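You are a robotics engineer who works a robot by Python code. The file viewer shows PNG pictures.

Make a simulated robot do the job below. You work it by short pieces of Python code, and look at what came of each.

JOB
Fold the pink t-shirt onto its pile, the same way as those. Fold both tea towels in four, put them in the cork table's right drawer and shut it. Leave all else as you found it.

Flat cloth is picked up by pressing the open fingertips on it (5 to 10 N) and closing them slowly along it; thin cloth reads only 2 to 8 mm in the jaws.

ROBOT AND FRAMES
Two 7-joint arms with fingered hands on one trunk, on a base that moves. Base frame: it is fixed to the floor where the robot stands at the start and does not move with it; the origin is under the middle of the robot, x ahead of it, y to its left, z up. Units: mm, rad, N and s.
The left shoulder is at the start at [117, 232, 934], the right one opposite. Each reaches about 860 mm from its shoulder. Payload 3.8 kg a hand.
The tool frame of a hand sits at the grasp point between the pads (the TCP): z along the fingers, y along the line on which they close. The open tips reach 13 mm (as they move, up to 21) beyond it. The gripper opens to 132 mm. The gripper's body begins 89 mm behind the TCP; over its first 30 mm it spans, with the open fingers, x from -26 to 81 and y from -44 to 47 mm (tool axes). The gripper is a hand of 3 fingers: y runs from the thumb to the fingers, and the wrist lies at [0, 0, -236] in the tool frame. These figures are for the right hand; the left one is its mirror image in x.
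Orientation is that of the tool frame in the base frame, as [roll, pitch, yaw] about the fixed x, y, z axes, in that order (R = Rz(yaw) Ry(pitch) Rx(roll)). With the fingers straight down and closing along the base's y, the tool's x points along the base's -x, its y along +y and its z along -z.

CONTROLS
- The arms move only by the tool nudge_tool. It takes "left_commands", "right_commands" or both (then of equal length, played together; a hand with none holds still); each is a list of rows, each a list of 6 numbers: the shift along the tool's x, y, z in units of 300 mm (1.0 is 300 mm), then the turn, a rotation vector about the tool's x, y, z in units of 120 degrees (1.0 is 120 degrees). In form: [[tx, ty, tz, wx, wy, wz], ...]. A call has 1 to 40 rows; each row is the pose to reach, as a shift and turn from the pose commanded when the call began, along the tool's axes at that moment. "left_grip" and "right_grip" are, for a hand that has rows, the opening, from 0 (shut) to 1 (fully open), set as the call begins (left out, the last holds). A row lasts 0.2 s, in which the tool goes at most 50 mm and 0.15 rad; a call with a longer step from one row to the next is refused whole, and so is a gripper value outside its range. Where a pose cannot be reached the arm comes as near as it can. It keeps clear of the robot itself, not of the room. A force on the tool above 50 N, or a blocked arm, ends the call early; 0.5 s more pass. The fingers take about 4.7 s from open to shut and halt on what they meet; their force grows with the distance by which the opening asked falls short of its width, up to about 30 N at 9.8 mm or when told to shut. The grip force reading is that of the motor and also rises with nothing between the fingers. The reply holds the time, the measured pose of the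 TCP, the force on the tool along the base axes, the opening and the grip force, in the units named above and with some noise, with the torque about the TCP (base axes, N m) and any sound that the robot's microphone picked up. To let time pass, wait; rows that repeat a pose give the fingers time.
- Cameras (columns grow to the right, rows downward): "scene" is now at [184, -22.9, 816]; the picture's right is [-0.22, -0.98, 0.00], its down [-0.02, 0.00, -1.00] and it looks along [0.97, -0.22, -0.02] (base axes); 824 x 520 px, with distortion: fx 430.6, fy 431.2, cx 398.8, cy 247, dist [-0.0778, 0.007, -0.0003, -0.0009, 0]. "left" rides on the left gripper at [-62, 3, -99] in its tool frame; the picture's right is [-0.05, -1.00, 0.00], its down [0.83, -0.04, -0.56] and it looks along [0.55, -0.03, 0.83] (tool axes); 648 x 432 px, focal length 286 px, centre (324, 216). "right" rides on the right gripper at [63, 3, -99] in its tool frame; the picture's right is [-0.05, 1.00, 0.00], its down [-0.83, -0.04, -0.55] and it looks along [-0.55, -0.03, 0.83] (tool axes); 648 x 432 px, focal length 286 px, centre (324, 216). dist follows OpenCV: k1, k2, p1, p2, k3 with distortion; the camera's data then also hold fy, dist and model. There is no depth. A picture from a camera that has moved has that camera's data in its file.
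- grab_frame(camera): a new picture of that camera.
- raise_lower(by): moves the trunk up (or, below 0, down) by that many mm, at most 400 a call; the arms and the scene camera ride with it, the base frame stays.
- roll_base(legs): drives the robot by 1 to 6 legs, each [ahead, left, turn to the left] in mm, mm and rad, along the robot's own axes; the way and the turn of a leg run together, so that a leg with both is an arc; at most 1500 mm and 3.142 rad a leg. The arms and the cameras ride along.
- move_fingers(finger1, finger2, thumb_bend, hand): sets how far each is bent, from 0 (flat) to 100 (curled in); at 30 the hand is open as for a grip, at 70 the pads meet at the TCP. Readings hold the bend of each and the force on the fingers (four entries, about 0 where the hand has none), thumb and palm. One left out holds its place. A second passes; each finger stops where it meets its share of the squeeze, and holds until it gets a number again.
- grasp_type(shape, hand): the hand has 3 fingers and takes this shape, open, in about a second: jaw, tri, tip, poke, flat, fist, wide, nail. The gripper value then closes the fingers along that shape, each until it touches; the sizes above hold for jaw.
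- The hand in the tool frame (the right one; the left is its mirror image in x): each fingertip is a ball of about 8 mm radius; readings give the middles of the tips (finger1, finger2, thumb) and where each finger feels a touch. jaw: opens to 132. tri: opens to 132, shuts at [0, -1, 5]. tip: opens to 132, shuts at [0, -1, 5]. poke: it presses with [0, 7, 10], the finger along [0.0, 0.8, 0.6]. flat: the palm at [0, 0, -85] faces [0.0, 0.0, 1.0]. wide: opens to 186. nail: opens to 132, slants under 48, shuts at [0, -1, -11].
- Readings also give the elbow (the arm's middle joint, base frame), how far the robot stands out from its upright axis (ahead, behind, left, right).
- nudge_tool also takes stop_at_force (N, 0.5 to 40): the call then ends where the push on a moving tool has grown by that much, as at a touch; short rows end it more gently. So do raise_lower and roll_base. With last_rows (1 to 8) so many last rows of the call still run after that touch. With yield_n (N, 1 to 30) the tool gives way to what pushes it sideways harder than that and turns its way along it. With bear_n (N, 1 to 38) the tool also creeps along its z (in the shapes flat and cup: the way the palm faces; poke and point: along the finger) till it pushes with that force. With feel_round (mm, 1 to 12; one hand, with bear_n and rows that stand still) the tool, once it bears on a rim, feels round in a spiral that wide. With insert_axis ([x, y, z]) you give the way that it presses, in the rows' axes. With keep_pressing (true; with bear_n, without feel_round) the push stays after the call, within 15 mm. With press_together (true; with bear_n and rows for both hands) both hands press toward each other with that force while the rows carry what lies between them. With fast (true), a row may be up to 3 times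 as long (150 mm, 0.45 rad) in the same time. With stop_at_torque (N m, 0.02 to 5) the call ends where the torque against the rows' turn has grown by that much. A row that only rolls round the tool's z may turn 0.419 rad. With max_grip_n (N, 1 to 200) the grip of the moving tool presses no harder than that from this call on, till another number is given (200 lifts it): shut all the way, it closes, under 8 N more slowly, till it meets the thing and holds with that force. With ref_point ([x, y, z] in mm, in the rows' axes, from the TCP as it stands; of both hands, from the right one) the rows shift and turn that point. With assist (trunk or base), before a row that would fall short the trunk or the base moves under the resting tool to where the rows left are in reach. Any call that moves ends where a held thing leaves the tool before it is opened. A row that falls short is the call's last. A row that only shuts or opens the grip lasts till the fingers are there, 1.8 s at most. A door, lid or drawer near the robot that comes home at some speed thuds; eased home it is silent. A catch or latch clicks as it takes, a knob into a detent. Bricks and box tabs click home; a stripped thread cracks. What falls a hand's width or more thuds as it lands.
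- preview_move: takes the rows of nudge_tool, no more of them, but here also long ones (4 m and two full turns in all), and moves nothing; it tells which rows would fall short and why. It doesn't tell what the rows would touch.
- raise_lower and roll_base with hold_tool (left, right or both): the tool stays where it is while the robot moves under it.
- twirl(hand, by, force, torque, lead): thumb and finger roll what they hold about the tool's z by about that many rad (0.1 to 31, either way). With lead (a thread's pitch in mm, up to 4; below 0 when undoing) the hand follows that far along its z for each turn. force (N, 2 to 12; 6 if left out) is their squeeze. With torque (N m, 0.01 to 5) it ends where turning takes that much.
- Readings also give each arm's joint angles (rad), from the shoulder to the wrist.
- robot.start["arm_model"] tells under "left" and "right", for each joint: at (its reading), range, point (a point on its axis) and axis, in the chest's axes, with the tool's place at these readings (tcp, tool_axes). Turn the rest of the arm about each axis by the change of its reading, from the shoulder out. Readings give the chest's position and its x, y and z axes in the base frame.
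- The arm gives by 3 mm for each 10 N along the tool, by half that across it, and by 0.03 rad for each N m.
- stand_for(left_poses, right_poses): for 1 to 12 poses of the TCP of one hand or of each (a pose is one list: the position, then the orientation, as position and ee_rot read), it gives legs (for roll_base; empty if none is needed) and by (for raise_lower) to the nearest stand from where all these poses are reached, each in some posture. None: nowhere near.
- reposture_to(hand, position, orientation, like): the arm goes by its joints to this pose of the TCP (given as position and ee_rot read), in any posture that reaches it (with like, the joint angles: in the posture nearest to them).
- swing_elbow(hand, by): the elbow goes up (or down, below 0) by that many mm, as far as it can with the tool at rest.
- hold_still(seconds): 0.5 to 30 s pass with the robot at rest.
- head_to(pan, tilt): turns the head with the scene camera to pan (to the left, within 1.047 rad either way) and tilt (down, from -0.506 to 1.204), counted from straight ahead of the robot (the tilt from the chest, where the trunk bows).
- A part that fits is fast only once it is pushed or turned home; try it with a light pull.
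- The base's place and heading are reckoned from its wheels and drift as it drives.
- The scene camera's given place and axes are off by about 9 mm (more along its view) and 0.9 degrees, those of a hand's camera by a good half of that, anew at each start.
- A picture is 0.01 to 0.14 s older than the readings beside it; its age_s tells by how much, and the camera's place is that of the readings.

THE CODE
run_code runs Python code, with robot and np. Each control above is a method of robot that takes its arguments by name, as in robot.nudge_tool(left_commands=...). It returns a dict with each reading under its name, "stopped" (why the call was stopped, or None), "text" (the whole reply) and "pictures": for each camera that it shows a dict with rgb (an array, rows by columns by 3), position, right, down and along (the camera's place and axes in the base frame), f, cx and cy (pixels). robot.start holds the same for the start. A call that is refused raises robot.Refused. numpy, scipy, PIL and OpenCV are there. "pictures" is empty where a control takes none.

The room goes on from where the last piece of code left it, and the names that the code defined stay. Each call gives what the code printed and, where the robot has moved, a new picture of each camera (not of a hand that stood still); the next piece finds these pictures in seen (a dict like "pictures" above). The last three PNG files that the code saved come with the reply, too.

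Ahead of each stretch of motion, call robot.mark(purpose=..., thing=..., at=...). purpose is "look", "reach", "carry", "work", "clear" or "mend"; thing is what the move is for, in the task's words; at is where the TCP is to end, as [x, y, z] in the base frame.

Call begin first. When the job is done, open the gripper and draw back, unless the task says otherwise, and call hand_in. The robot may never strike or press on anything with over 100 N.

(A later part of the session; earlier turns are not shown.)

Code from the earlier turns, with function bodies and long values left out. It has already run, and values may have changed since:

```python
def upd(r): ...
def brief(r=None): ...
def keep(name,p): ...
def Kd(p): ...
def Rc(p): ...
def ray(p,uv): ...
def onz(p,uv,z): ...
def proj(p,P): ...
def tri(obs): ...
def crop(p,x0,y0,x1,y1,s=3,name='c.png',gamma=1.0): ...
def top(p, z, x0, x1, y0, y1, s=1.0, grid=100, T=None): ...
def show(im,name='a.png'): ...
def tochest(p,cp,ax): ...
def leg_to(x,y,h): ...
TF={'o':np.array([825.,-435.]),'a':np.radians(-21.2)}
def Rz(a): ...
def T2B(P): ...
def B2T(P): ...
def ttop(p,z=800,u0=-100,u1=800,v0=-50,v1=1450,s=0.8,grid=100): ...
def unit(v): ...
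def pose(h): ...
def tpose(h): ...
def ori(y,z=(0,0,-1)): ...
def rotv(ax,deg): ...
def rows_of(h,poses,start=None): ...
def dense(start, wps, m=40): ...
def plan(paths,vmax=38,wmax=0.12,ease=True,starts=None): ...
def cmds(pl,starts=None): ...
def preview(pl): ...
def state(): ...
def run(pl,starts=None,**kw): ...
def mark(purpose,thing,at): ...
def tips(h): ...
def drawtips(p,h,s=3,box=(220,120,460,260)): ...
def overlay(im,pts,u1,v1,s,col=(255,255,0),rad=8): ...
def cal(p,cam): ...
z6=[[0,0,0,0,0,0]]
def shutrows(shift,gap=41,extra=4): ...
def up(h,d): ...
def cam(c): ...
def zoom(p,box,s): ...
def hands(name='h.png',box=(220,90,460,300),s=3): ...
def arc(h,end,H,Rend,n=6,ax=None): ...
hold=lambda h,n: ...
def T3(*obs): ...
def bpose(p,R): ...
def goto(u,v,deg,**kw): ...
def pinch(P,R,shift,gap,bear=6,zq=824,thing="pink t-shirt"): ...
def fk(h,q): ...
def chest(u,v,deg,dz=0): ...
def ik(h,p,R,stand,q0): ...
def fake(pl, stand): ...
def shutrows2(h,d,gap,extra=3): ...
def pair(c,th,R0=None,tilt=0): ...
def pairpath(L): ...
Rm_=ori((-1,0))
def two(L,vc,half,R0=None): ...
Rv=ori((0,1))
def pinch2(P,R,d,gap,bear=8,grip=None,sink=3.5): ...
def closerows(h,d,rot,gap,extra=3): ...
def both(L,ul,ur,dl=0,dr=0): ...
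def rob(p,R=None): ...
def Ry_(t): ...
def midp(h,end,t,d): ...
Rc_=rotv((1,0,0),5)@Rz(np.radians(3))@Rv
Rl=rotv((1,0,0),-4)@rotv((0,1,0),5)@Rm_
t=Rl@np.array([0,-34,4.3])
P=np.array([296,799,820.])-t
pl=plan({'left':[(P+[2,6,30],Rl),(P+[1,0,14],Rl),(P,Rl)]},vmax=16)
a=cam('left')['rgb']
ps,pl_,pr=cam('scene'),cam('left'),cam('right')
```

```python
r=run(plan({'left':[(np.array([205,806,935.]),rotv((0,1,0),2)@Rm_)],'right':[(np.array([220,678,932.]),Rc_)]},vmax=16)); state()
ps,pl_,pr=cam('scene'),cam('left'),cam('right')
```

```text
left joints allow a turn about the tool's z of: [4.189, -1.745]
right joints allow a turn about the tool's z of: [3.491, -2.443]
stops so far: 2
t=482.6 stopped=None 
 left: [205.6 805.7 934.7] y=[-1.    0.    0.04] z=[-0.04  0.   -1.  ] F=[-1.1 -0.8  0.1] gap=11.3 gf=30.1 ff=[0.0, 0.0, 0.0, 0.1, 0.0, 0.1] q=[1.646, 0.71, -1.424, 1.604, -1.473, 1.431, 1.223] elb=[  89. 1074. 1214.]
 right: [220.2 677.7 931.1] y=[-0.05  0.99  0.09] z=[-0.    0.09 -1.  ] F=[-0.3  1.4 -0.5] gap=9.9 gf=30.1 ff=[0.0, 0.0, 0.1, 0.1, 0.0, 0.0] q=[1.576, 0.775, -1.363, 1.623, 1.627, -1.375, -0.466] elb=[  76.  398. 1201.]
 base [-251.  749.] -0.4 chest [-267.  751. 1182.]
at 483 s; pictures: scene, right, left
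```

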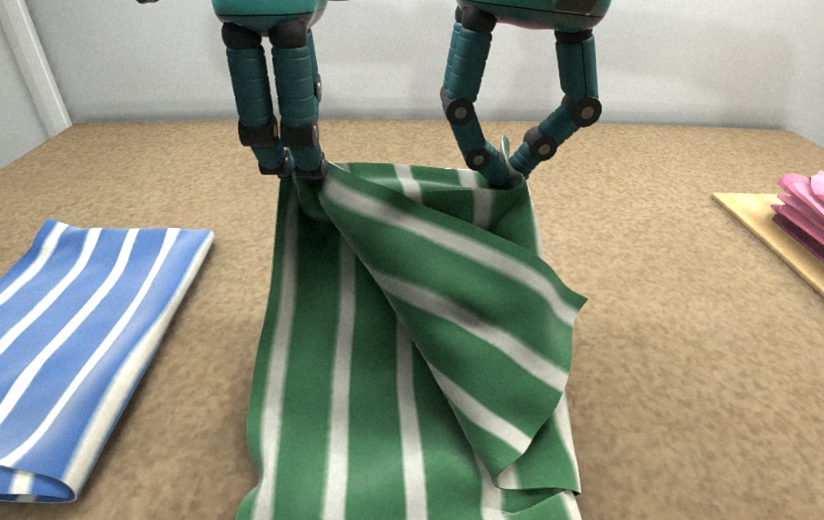

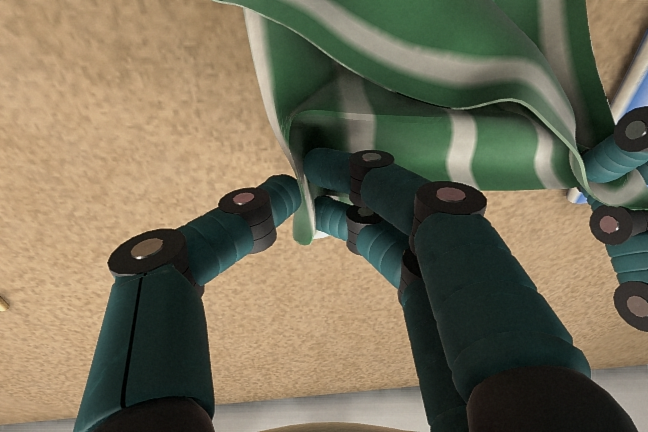

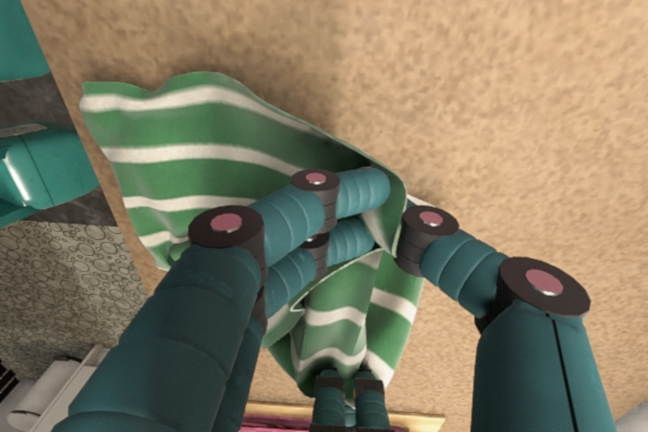

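```python
def hang(u,z,t,vl=808,vr=674,du=10): return (np.array([u,vl,z],float),rotv((0,1,0),t)@Rm_),(np.array([u+du,vr,z-3],float),rotv((0,1,0),t)@Rc_)
W=[hang(*x) for x in [(180,1010,-10),(170,1095,-24)]]
pl=plan({'left':[w[0] for w in W],'right':[w[1] for w in W]},vmax=25)
pv=robot.preview_move(**cmds(pl)); print(pv['text'][:300])
if 'every row' in pv['text']:
    r=run(pl); state()
```

```text
every row is in reach
left fingertips at the last pose, as now bent (base frame): [[1290.0, 264.0, 1102.0], [1280.0, 242.0, 1101.0], [1295.0, 250.0, 1102.0]]
right fingertips at the last pose, as now bent (base frame): [[1227.0, 131.0, 1085.0], [1247.0, 123.0, 1095.0], [1231.0, 110.0, 1090.0]]
left joints allow a turn about the tool's z of: [4.538, -1.396]
right joints allow a turn about the tool's z of: [3.142, -2.793]
stops so far: 2
t=485.5 stopped=None 
 left: [ 168.6  807.6 1094.3] y=[-0.91  0.   -0.41] z=[ 0.41  0.   -0.91] F=[-1.2 -3.9 -0.4] gap=11.3 gf=30.5 ff=[0.0, 0.0, 0.1, 0.0, 0.0, 0.1] q=[1.948, 0.913, -1.321, 2.103, -1.618, 1.52, 1.634] elb=[  55. 1106. 1321.]
 right: [ 178.9  674.5 1092.8] y=[-0.08  0.99  0.06] z=[ 0.41  0.09 -0.91] F=[-0.1  4.4 -0.1] gap=8.5 gf=29.9 ff=[0.0, 0.1, 0.0, 0.0, 0.0, 0.0] q=[1.836, 1.005, -1.232, 2.126, 1.494, -1.461, -0.096] elb=[  41.  357. 1297.]
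 base [-251.  749.] -0.4 chest [-266.  751. 1182.]
at 486 s; pictures: scene, right, left
```

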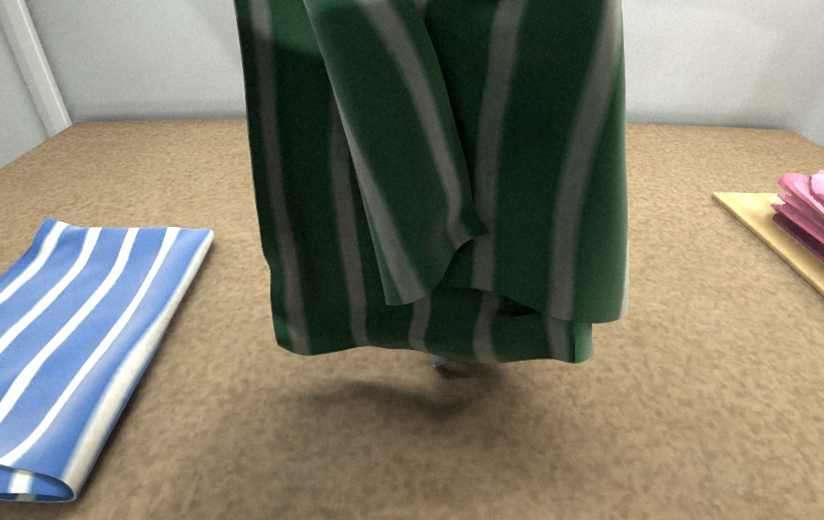

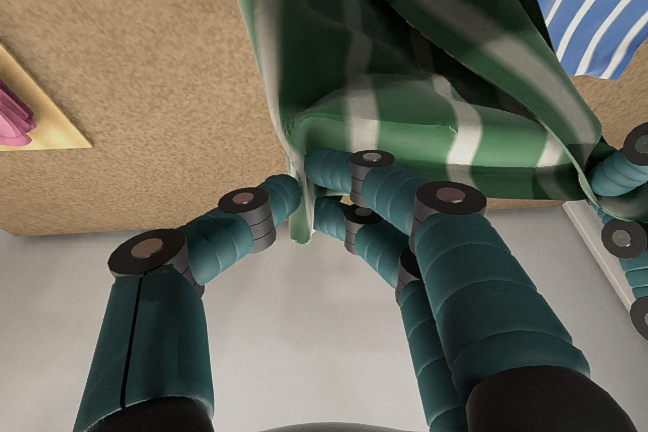

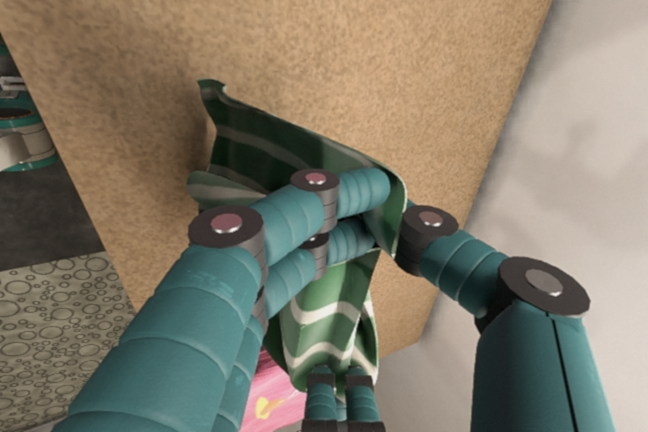

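```python
run(plan({'left':[up('left',(0,-7,0))]},vmax=8))
upd(robot.head_to(pan=0,tilt=0.38)); state()
ps,pl_,pr=cam('scene'),cam('left'),cam('right')
crop(ps,180,0,680,520,2,'c.png',0.5)
crop(pl_,160,60,460,420,3,'e.png',0.6)
```

```text
left joints allow a turn about the tool's z of: [4.538, -1.396]
stops so far: 2
t=489.8 stopped=None 
 left: [ 168.8  801.2 1094.5] y=[-0.91 -0.   -0.41] z=[ 0.41  0.   -0.91] F=[-0.9 -0.4  0.1] gap=11.3 gf=30.6 ff=[0.1, 0.0, 0.0, 0.0, 0.0, 0.0] q=[1.953, 0.89, -1.323, 2.087, -1.616, 1.527, 1.642] elb=[  58. 1098. 1321.]
 right: [ 179.1  673.6 1092. ] y=[-0.08  0.99  0.06] z=[ 0.4   0.09 -0.91] F=[-0.2  0.7 -0.5] gap=8.5 gf=30.1 ff=[0.0, 0.0, 0.1, 0.0, 0.1, 0.0] q=[1.834, 1.005, -1.234, 2.124, 1.494, -1.464, -0.099] elb=[  41.  357. 1297.]
 base [-251.  749.] -0.4 chest [-266.  751. 1182.]
at 490 s; pictures: scene, left, c.png, e.png
```

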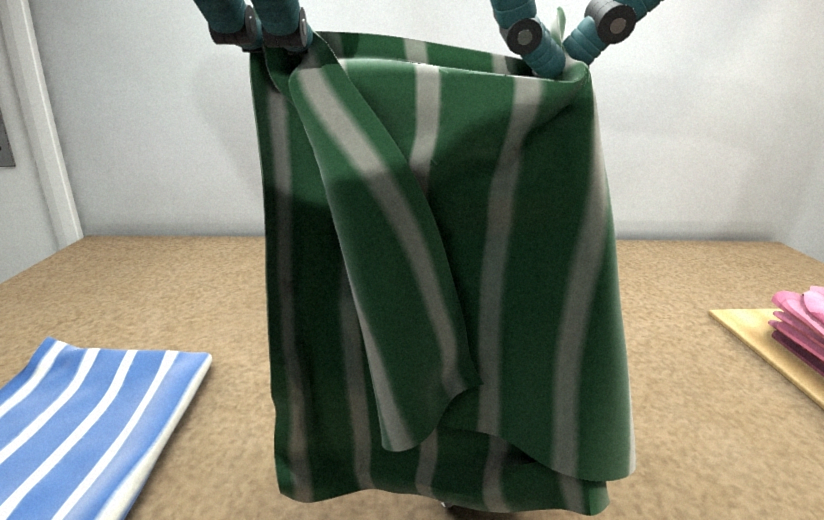

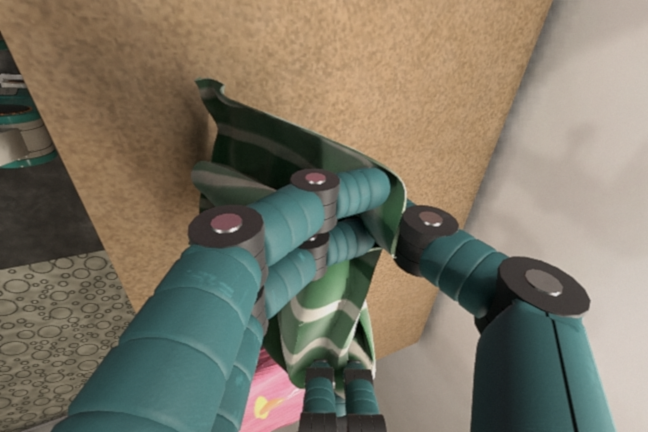

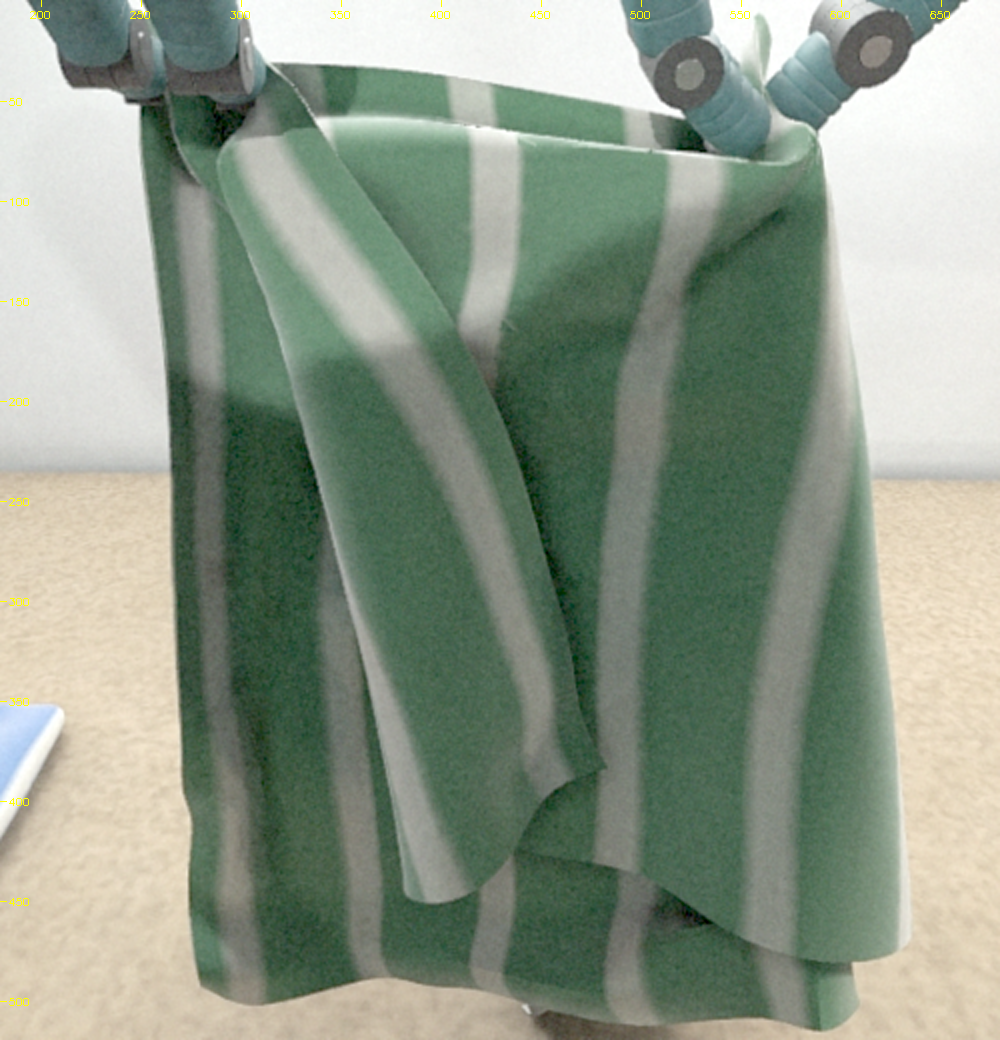

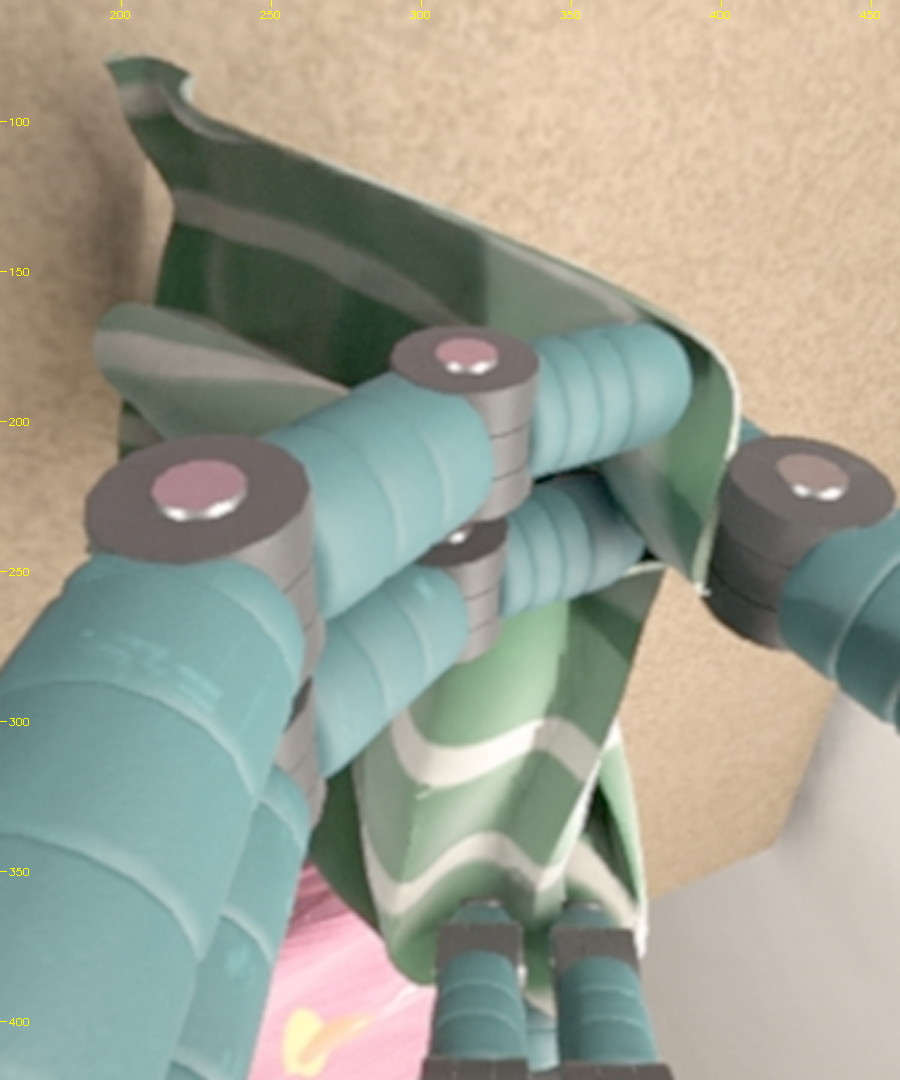

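```python
mark('mend','green tea towel',(205,700,835))
def hg(u,v,z,t): return hang(u,z+3,t,vl=v+125,vr=v,du=0)
W=[hg(*x) for x in [(250,610,1060,-20),(292,570,985,-12),(285,582,940,-8),(245,640,875,-3),(205,700,835,0)]]
pl=plan({'left':[w[0] for w in W],'right':[w[1] for w in W]},vmax=26)
pv=robot.preview_move(**cmds(pl)); print(pv['text'][:300])
if 'every row' in pv['text']:
    r=run(pl); upd(robot.head_to(pan=-0.1,tilt=0.65)); state()
    ps,pl_,pr=cam('scene'),cam('left'),cam('right')
```

```text
every row is in reach
left fingertips at the last pose, as now bent (base frame): [[1331.0, 266.0, 840.0], [1321.0, 244.0, 839.0], [1336.0, 251.0, 836.0]]
right fingertips at the last pose, as now bent (base frame): [[1259.0, 147.0, 833.0], [1281.0, 138.0, 832.0], [1265.0, 126.0, 832.0]]
left joints allow a turn about the tool's z of: [4.189, -1.745]
right joints allow a turn about the tool's z of: [3.491, -2.443]
stops so far: 2
t=496.2 stopped=None 
 left: [205.3 824.3 837.9] y=[-1.    0.01 -0.  ] z=[ 0. -0. -1.] F=[-0.9 -0.8  0.5] gap=11.0 gf=29.8 ff=[0.1, 0.0, 0.1, 0.0, 0.1, 0.1] q=[1.487, 0.691, -1.508, 1.606, -1.663, 1.276, 1.232] elb=[  83. 1084. 1162.]
 right: [206.2 700.8 836.3] y=[-0.05  0.99  0.09] z=[ 0.01  0.09 -1.  ] F=[0.1 0.9 0. ] gap=8.5 gf=29.8 ff=[0.0, 0.0, 0.0, 0.1, 0.0, 0.0] q=[1.445, 0.656, -1.443, 1.58, 1.464, -1.243, -0.407] elb=[  79.  419. 1147.]
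 base [-251.  749.] -0.4 chest [-267.  751. 1183.]
at 496 s; pictures: scene, right, left
```

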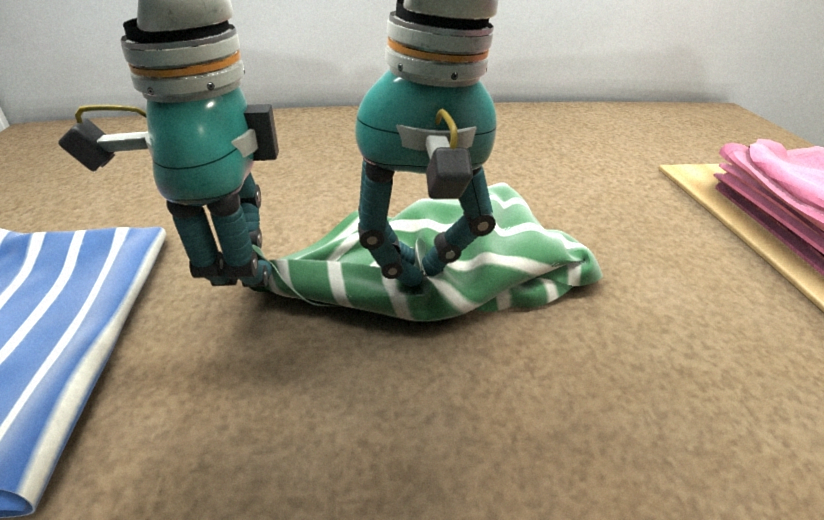

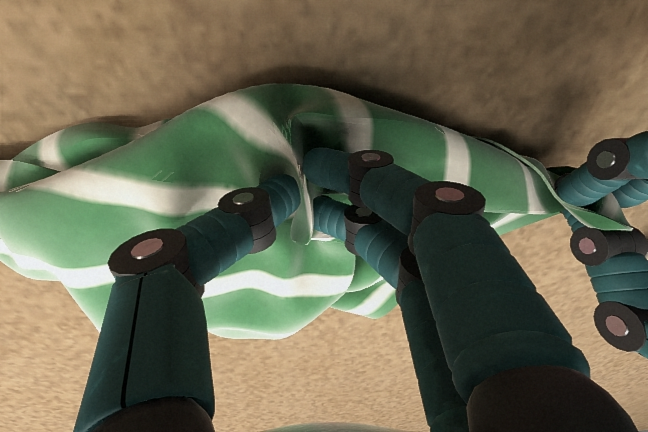

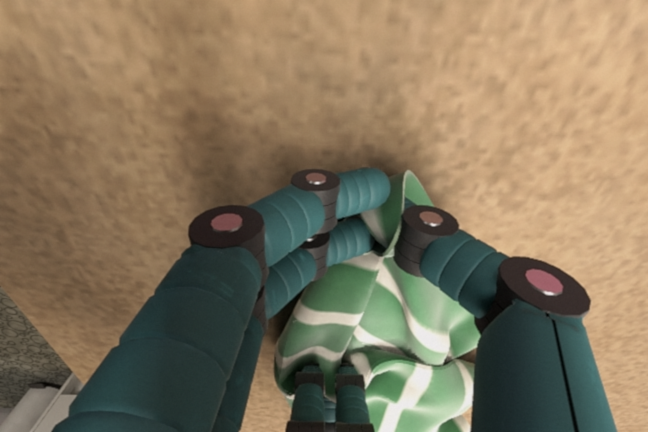

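```python
mark('mend','green tea towel',(300,660,900))
pl=plan({'right':[(np.array([212,696,872.]),Rc_),(np.array([270,665,915.]),Rz(np.radians(10))@Rv),(np.array([335,650,925.]),Rz(np.radians(20))@Rv)]},vmax=24)
pl={'right':hold('right',4)+pl['right']}
pv=robot.preview_move(**cmds(pl)); print(pv['text'][:100])
if 'every row' in pv['text']:
    r=run(pl,right_grip=0.33); state()
    ps,pl_,pr=cam('scene'),cam('left'),cam('right')
    crop(ps,230,160,630,340,3,'c.png',0.8)
    show(ttop(pr,820,150,450,500,850,2.5,50),'t.png')
```

```text
every row is in reach
right fingertips at the last pose, as now bent (base frame): [[1361.0, 50.0, 9
right joints allow a turn about the tool's z of: [4.189, -1.745]
stops so far: 2
t=500.3 stopped=None 
 left: [205.3 824.4 837.9] y=[-1.    0.01 -0.  ] z=[ 0. -0. -1.] F=[-0.6 -0.   0.6] gap=11.0 gf=30.2 ff=[0.0, 0.1, 0.1, 0.0, 0.0, 0.1] q=[1.491, 0.693, -1.506, 1.609, -1.663, 1.278, 1.236] elb=[  84. 1085. 1162.]
 right: [334.9 650.3 924.2] y=[-0.35  0.94  0.  ] z=[-0.  0. -1.] F=[ 0.3  0.6 -0.1] gap=43.0 gf=0.1 ff=[0.1, 0.1, 0.0, 0.0, 0.1, 0.0] q=[1.614, 0.529, -1.368, 0.944, 1.621, -1.475, -1.196] elb=[  96.  475. 1188.]
 base [-251.  749.] -0.4 chest [-267.  751. 1182.]
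at 500 s; pictures: scene, right, c.png, t.png
```

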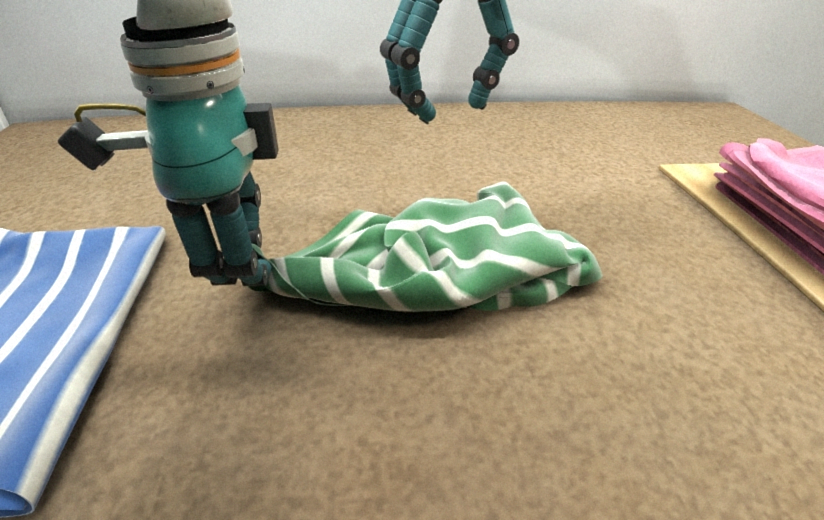

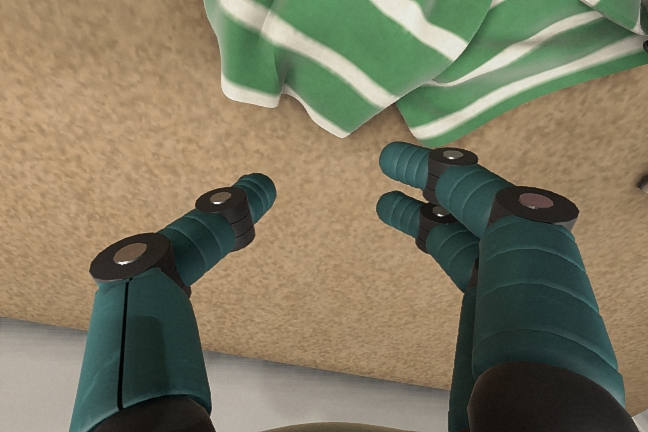

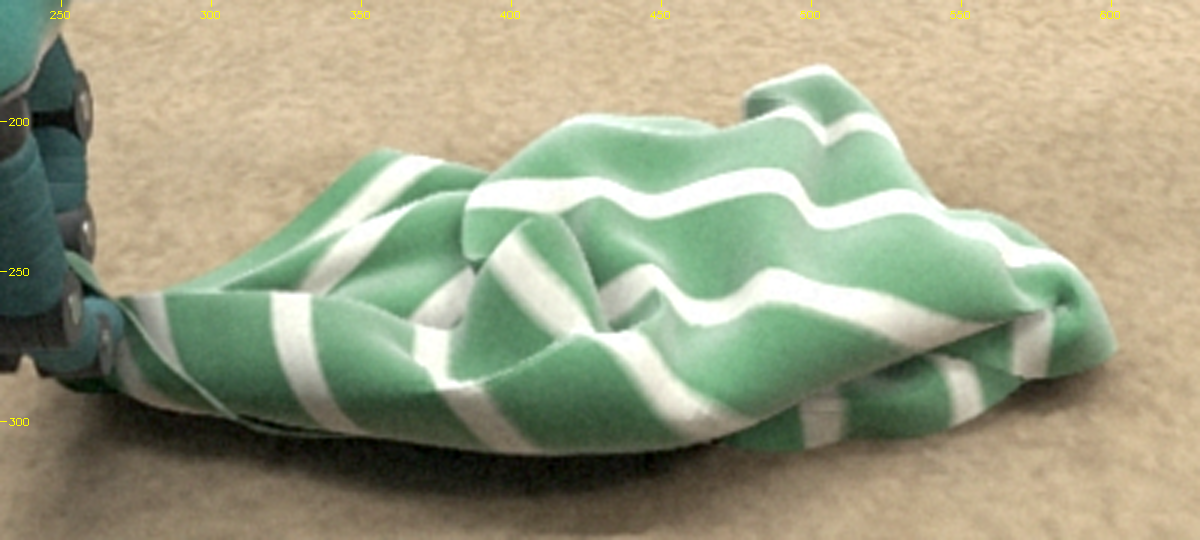

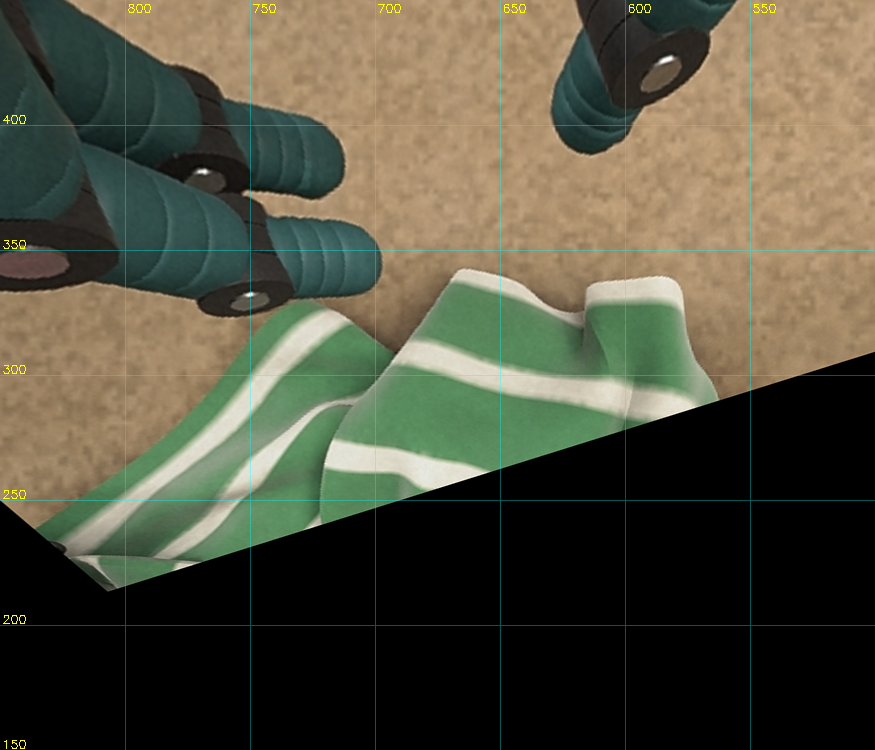

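```python
yd=unit(np.array([-0.85,0.53,0])); ax=np.array([yd[1],-yd[0],0])
Rq=rotv(ax,6)@ori(yd[:2]); print(Rq[:,1],Rq[:,2])
P=np.array([333,655,0])+yd*30.5
mark('reach','green tea towel',(P[0],P[1],816))
pl=plan({'right':[(np.r_[P[:2]+[6,-4],885],Rz(np.radians(-8))@Rq),(np.r_[P[:2],858],Rq)]},vmax=22)
pv=robot.preview_move(**cmds(pl)); print(pv['text'][:100])
if 'every row' in pv['text']:
    run(pl); state(); pr2=cam('right')
    b=ttop(pr2,815,240,380,600,760,4,20); overlay(b,[B2T(t) for t in tips('right')],380,760,4); show(b,'t.png')
```

```text
[-0.84391018  0.52620282  0.10452846] [-0.08869853  0.05530614 -0.9945219 ]
every row is in reach
right fingertips at the last pose, as now bent (base frame): [[1327.0, 97.0, 8
right joints allow a turn about the tool's z of: [4.887, -1.047]
stops so far: 2
t=502.6 stopped=None 
 left: [205.4 824.6 837.9] y=[-1.    0.01 -0.  ] z=[ 0. -0. -1.] F=[-0.6 -0.   0.3] gap=11.0 gf=30.2 ff=[0.1, 0.0, 0.0, 0.0, 0.0, 0.1] q=[1.489, 0.693, -1.506, 1.607, -1.663, 1.278, 1.234] elb=[  84. 1085. 1162.]
 right: [307.2 672.1 857.3] y=[-0.84  0.53  0.11] z=[-0.09  0.06 -0.99] F=[-0.4  0.6 -0.4] gap=43.0 gf=0.1 ff=[0.0, 0.1, 0.0, 0.0, 0.0, 0.0] q=[1.508, 0.464, -1.37, 0.911, 1.642, -1.417, -1.859] elb=[  92.  484. 1148.]
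 base [-251.  749.] -0.4 chest [-267.  751. 1182.]
at 503 s; pictures: scene, right, t.png
```

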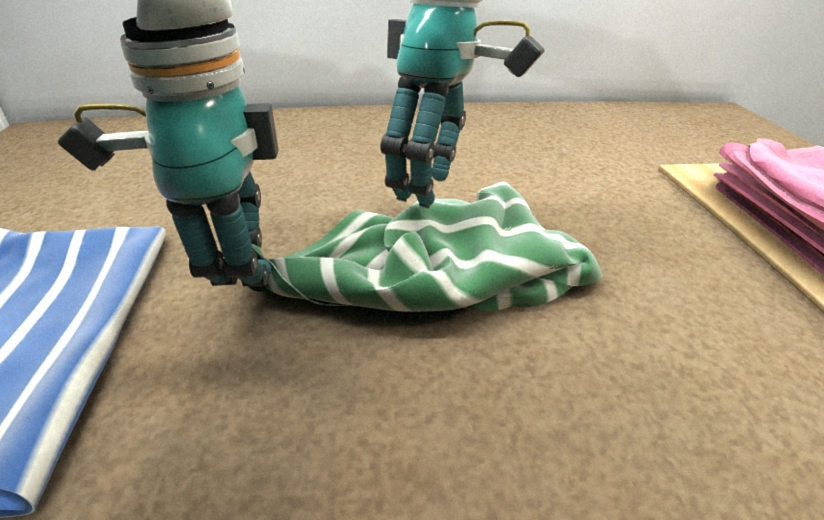

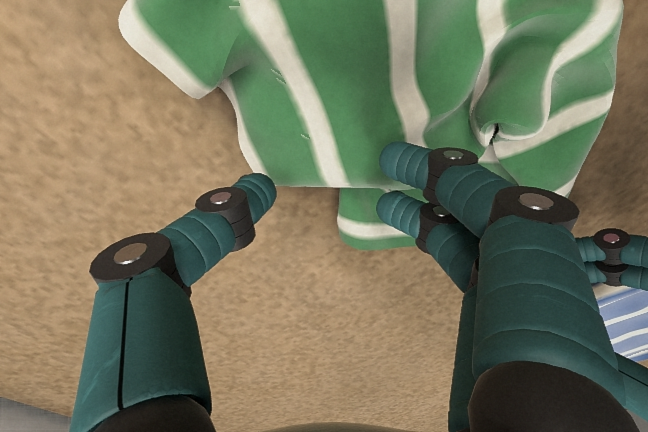

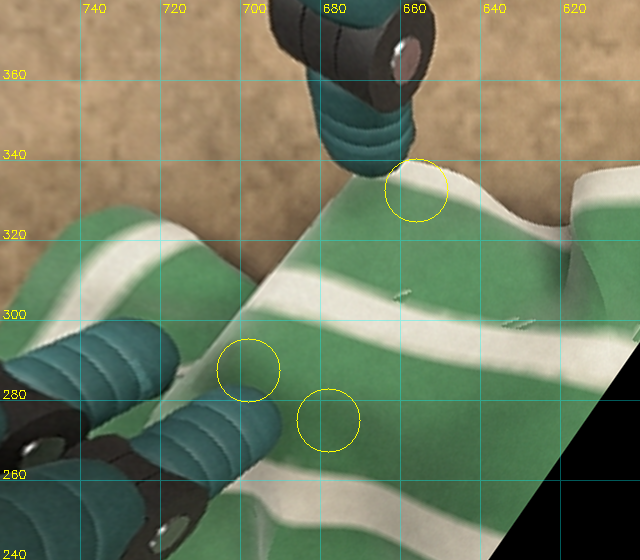

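```python
P=tpose('right')[0]+yd*3-ax*6; print(ax,P)
run(plan({'right':[(np.r_[P[:2]+[1,2],845],Rq),(np.r_[P[:2],823],Rq)]},vmax=14))
upd(robot.nudge_tool(right_commands=z6*8,bear_n=10)); state(); print([B2T(t).round(1) for t in tips('right')]); a=cam('right')['rgb']
r=upd(robot.nudge_tool(right_commands=closerows('right',-10*yd+[0,0,-5],-ax*1,44),right_grip=0,bear_n=10)); state()
show(np.hstack([a,cam('right')['rgb']]),'h.png')
```

```text
[0.52910129 0.84855867 0.        ] [301.43447072 668.55291876 857.3       ]
right joints allow a turn about the tool's z of: [4.887, -1.047]
stops so far: 2
t=506.3 stopped=None 
 left: [204.8 824.5 837.7] y=[-1.    0.01 -0.  ] z=[ 0. -0. -1.] F=[-0.8 -0.2  0.2] gap=11.0 gf=30.0 ff=[0.0, 0.1, 0.0, 0.1, 0.0, 0.1] q=[1.489, 0.693, -1.506, 1.607, -1.663, 1.276, 1.234] elb=[  84. 1085. 1162.]
 right: [301.3 668.5 815.5] y=[-0.85  0.53  0.1 ] z=[-0.08  0.05 -1.  ] F=[ 0.3 -0.4  8.2] gap=43.7 gf=0.1 ff=[0.0, 0.0, 0.0, 0.0, 1.9, 0.1] q=[1.442, 0.442, -1.379, 0.897, 1.595, -1.356, -1.869] elb=[  88.  484. 1124.]
 base [-251.  749.] -0.4 chest [-268.  751. 1182.]
[array([269.2, 674.3, 813.5]), array([281.6, 695. , 812.5]), array([327.2, 652. , 808.3])]
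t=509.1 stopped=None 
 left: [204.8 824.6 838.6] y=[-1.    0.01 -0.  ] z=[ 0. -0. -1.] F=[-0.6  0.3  0.5] gap=11.0 gf=29.6 ff=[0.0, 0.0, 0.1, 0.1, 0.0, 0.1] q=[1.489, 0.693, -1.506, 1.607, -1.663, 1.278, 1.234] elb=[  84. 1085. 1162.]
 right: [309.  664.3 812.1] y=[-0.85  0.53  0.09] z=[-0.07  0.05 -1.  ] F=[-0.8  0.4  9.5] gap=15.9 gf=30.1 ff=[0.0, 0.0, 0.1, 0.0, 0.0, 0.0] q=[1.438, 0.424, -1.377, 0.85, 1.585, -1.349, -1.899] elb=[  88.  489. 1122.]
 base [-251.  749.] -0.4 chest [-268.  751. 1183.]
at 509 s; pictures: scene, right, h.png
```

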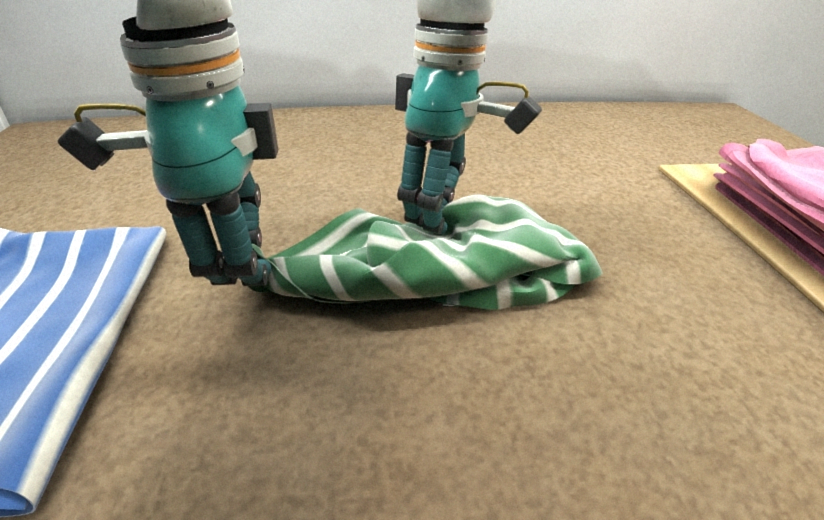

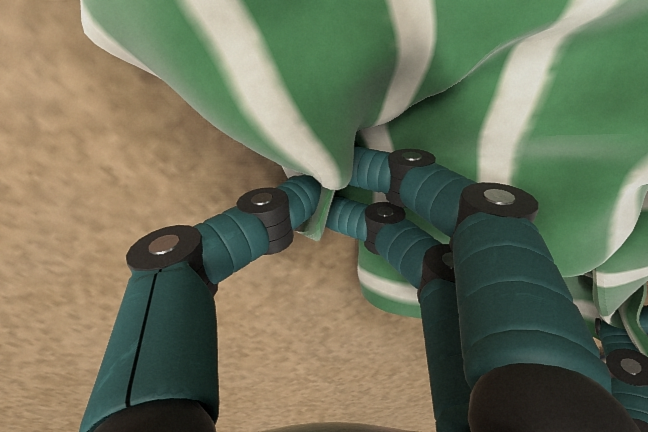

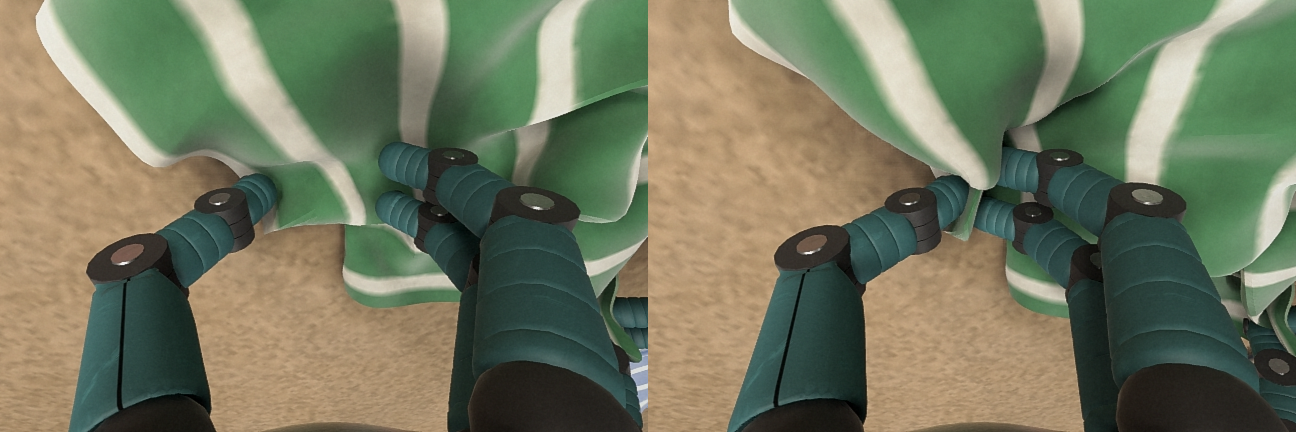

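```python
mark('mend','green tea towel',(180,555,1115))
def Ry(t): return rotv((0,1,0),t)
W={'left':[(np.array([208,822,870.]),Rm_),(np.array([205,812,960.]),Ry(-6)@Rm_),(np.array([185,803,1050.]),Ry(-16)@Rm_),(np.array([170,800,1118.]),Ry(-25)@Rm_)],
 'right':[(np.array([300,655,875.]),Rz(np.radians(-8))@Rq),(np.array([260,605,965.]),Ry(-6)@Rz(np.radians(28))@Rv),(np.array([205,568,1050.]),Ry(-16)@Rz(np.radians(8))@Rv),(np.array([178,553,1115.]),Ry(-25)@rotv((1,0,0),5)@Rv)]}
pl=plan(W,vmax=26)
pv=robot.preview_move(**cmds(pl)); print(pv['text'][:100])
if 'every row' in pv['text']:
    r=run(pl); upd(robot.head_to(pan=-0.15,tilt=0.4)); state()
    ps,pl_,pr=cam('scene'),cam('left'),cam('right'); crop(ps,60,0,800,520,2,'c.png',0.5)
```

```text
every row is in reach
left fingertips at the last pose, as now bent (base frame): [[1289.0, 255.0, 1
left joints allow a turn about the tool's z of: [4.538, -1.396]
right joints allow a turn about the tool's z of: [3.316, -2.618]
stops so far: 2
t=514.2 stopped=None 
 left: [ 172.   799.6 1117.1] y=[-0.91  0.   -0.42] z=[ 0.42  0.   -0.91] F=[-0.7  0.2  0.2] gap=11.0 gf=30.0 ff=[0.0, 0.0, 0.1, 0.0, 0.0, 0.0] q=[1.988, 0.894, -1.299, 2.053, -1.578, 1.55, 1.606] elb=[  53. 1096. 1331.]
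 right: [ 178.2  552.2 1110.3] y=[-0.04  1.    0.07] z=[ 0.42  0.09 -0.91] F=[-0.4  0.1 -0.4] gap=11.5 gf=29.7 ff=[0.0, 0.0, 0.1, 0.1, 0.1, 0.1] q=[1.686, 1.388, -1.098, 2.215, 1.583, -1.435, -0.353] elb=[ -43.  262. 1287.]
 base [-251.  749.] -0.4 chest [-266.  751. 1182.]
at 515 s; pictures: scene, right, left, c.png
```

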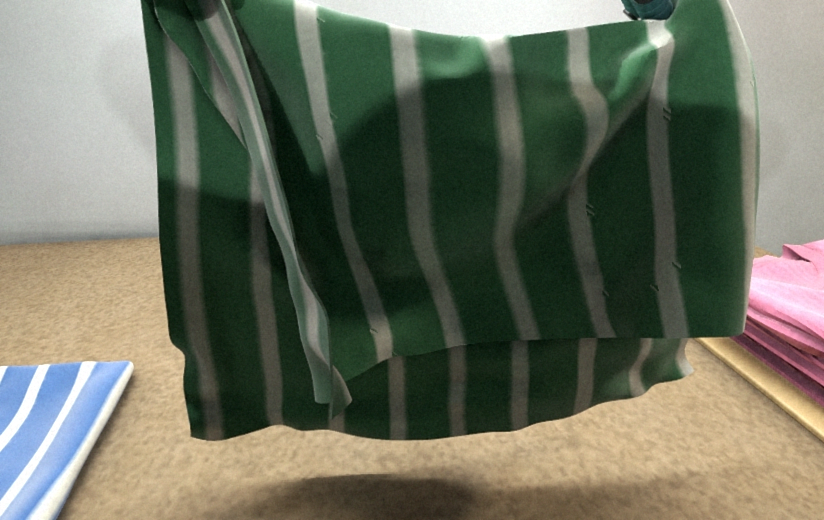

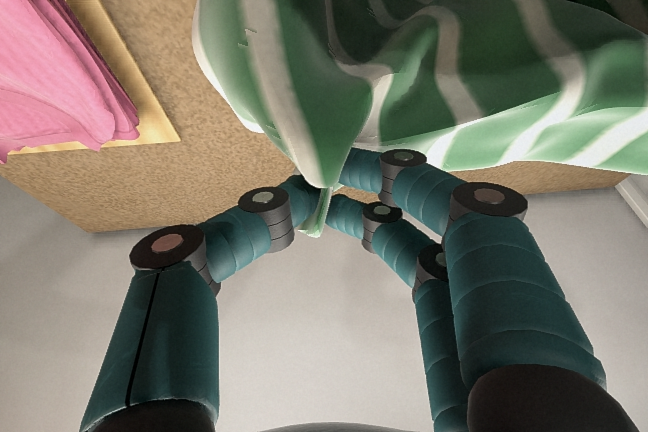

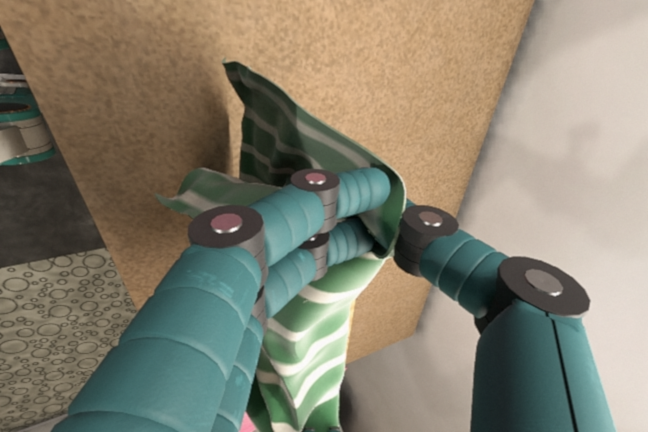

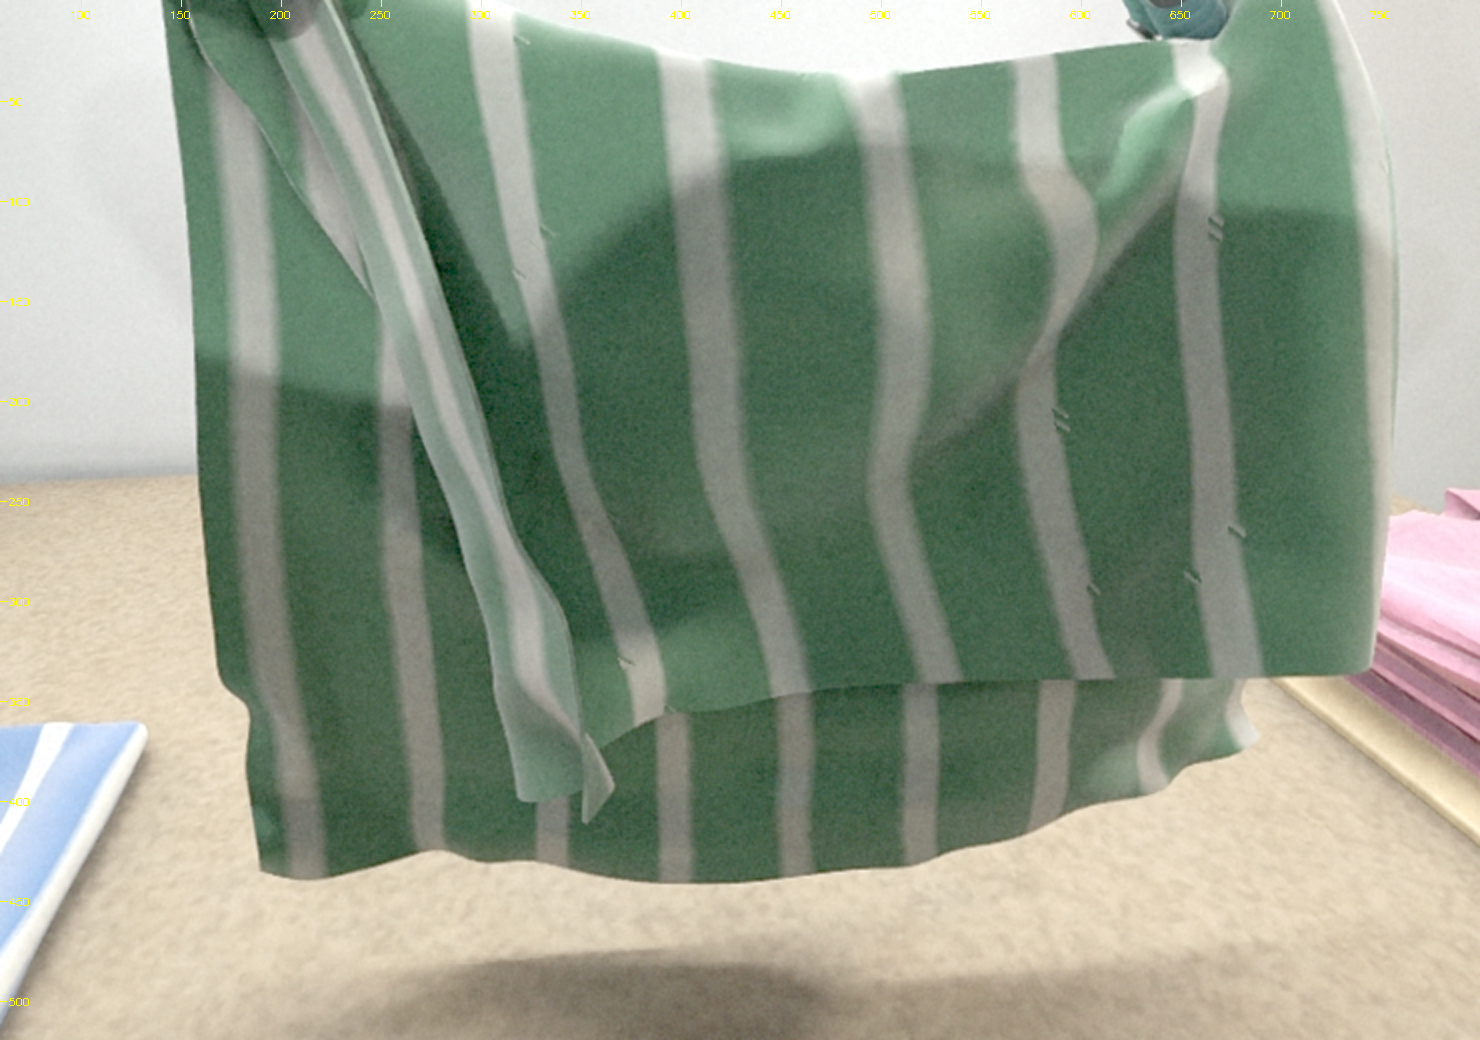

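```python
def onu(p,uv,u):
    v=Rz(-TF['a'])@ray(p,uv)[0]; o=B2T(p['position']); return o+v*(u-o[0])/v[0]
print(B2T(ps['position']))
for n,uv in [('fold mid',(497,37)),('fold #4',(403,28)),('front hem #6',(530,340)),('front hem #5',(456,346)),('front R',(745,333)),('rear hem #6',(518,432)),('rear #4',(398,440)),('rear L',(190,435)),('rear R',(690,372)),('front #7',(603,338)),('rear #7',(583,415)),('fold #7',(578,28))]:
    print(n,[onu(ps,uv,u).round() for u in (150,175,200)])
print(T3((ps,(190,435)),(pl_,(227,62))),T3((ps,(352,411)),(pl_,(156,196))))
print(T3((ps,(745,333)),(pr,(196,45))))
```

```text
[ -38.91179944  733.5740398  1071.7       ]
fold mid [array([ 150.,  662., 1084.]), array([ 175.,  652., 1085.]), array([ 200.,  642., 1087.])]
fold #4 [array([ 150.,  702., 1086.]), array([ 175.,  698., 1088.]), array([ 200.,  693., 1090.])]
front hem #6 [array([150., 628., 928.]), array([175., 613., 909.]), array([200., 599., 890.])]
front hem #5 [array([150., 671., 929.]), array([175., 663., 910.]), array([200., 655., 891.])]
front R [array([150., 468., 912.]), array([175., 433., 891.]), array([200., 398., 870.])]
rear hem #6 [array([150., 626., 856.]), array([175., 611., 827.]), array([200., 597., 799.])]
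rear #4 [array([150., 704., 863.]), array([175., 700., 836.]), array([200., 696., 808.])]
rear L [array([150., 821., 885.]), array([175., 833., 860.]), array([200., 845., 835.])]
rear R [array([150., 504., 886.]), array([175., 474., 861.]), array([200., 444., 836.])]
front #7 [array([150., 580., 923.]), array([175., 559., 904.]), array([200., 539., 884.])]
rear #7 [array([150., 581., 862.]), array([175., 560., 835.]), array([200., 540., 807.])]
fold #7 [array([ 150.,  624., 1089.]), array([ 175.,  610., 1091.]), array([ 200.,  596., 1093.])]
(array([173.8, 828.9, 863.3]), [3.2, 3.2]) (array([ 89.5, 731.3, 948.9]), [0.3, 0.3])
(array([197.4, 445.4, 899.5]), [27.1, 27.1])
at 515 s; pictures: none, as the robot has not moved
```

```python
mark('mend','green tea towel',(358,545,826))
def hg2(u,z,t,vl=806,vr=546): return (np.array([u,vl,z+3],float),Ry(t)@Rm_),(np.array([u+4,vr,z],float),Ry(t)@rotv((1,0,0),5)@Rv)
W=[hg2(*x) for x in [(120,1118,-19),(82,1108,-14),(92,1082,-12),(180,998,-9),(270,910,-7),(330,852,-6),(358,828,-5)]]
pl=plan({'left':[w[0] for w in W],'right':[w[1] for w in W]},vmax=24)
pv=robot.preview_move(**cmds(pl)); print(len(pl['left']),pv['text'][:400])
```

```text
24 every row is in reach
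left fingertips at the last pose, as now bent (base frame): [[1467.0, 192.0, 835.0], [1457.0, 171.0, 834.0], [1472.0, 178.0, 832.0]]
right fingertips at the last pose, as now bent (base frame): [[1354.0, -43.0, 827.0], [1375.0, -57.0, 827.0], [1358.0, -66.0, 827.0]]
at 515 s; pictures: scene
```

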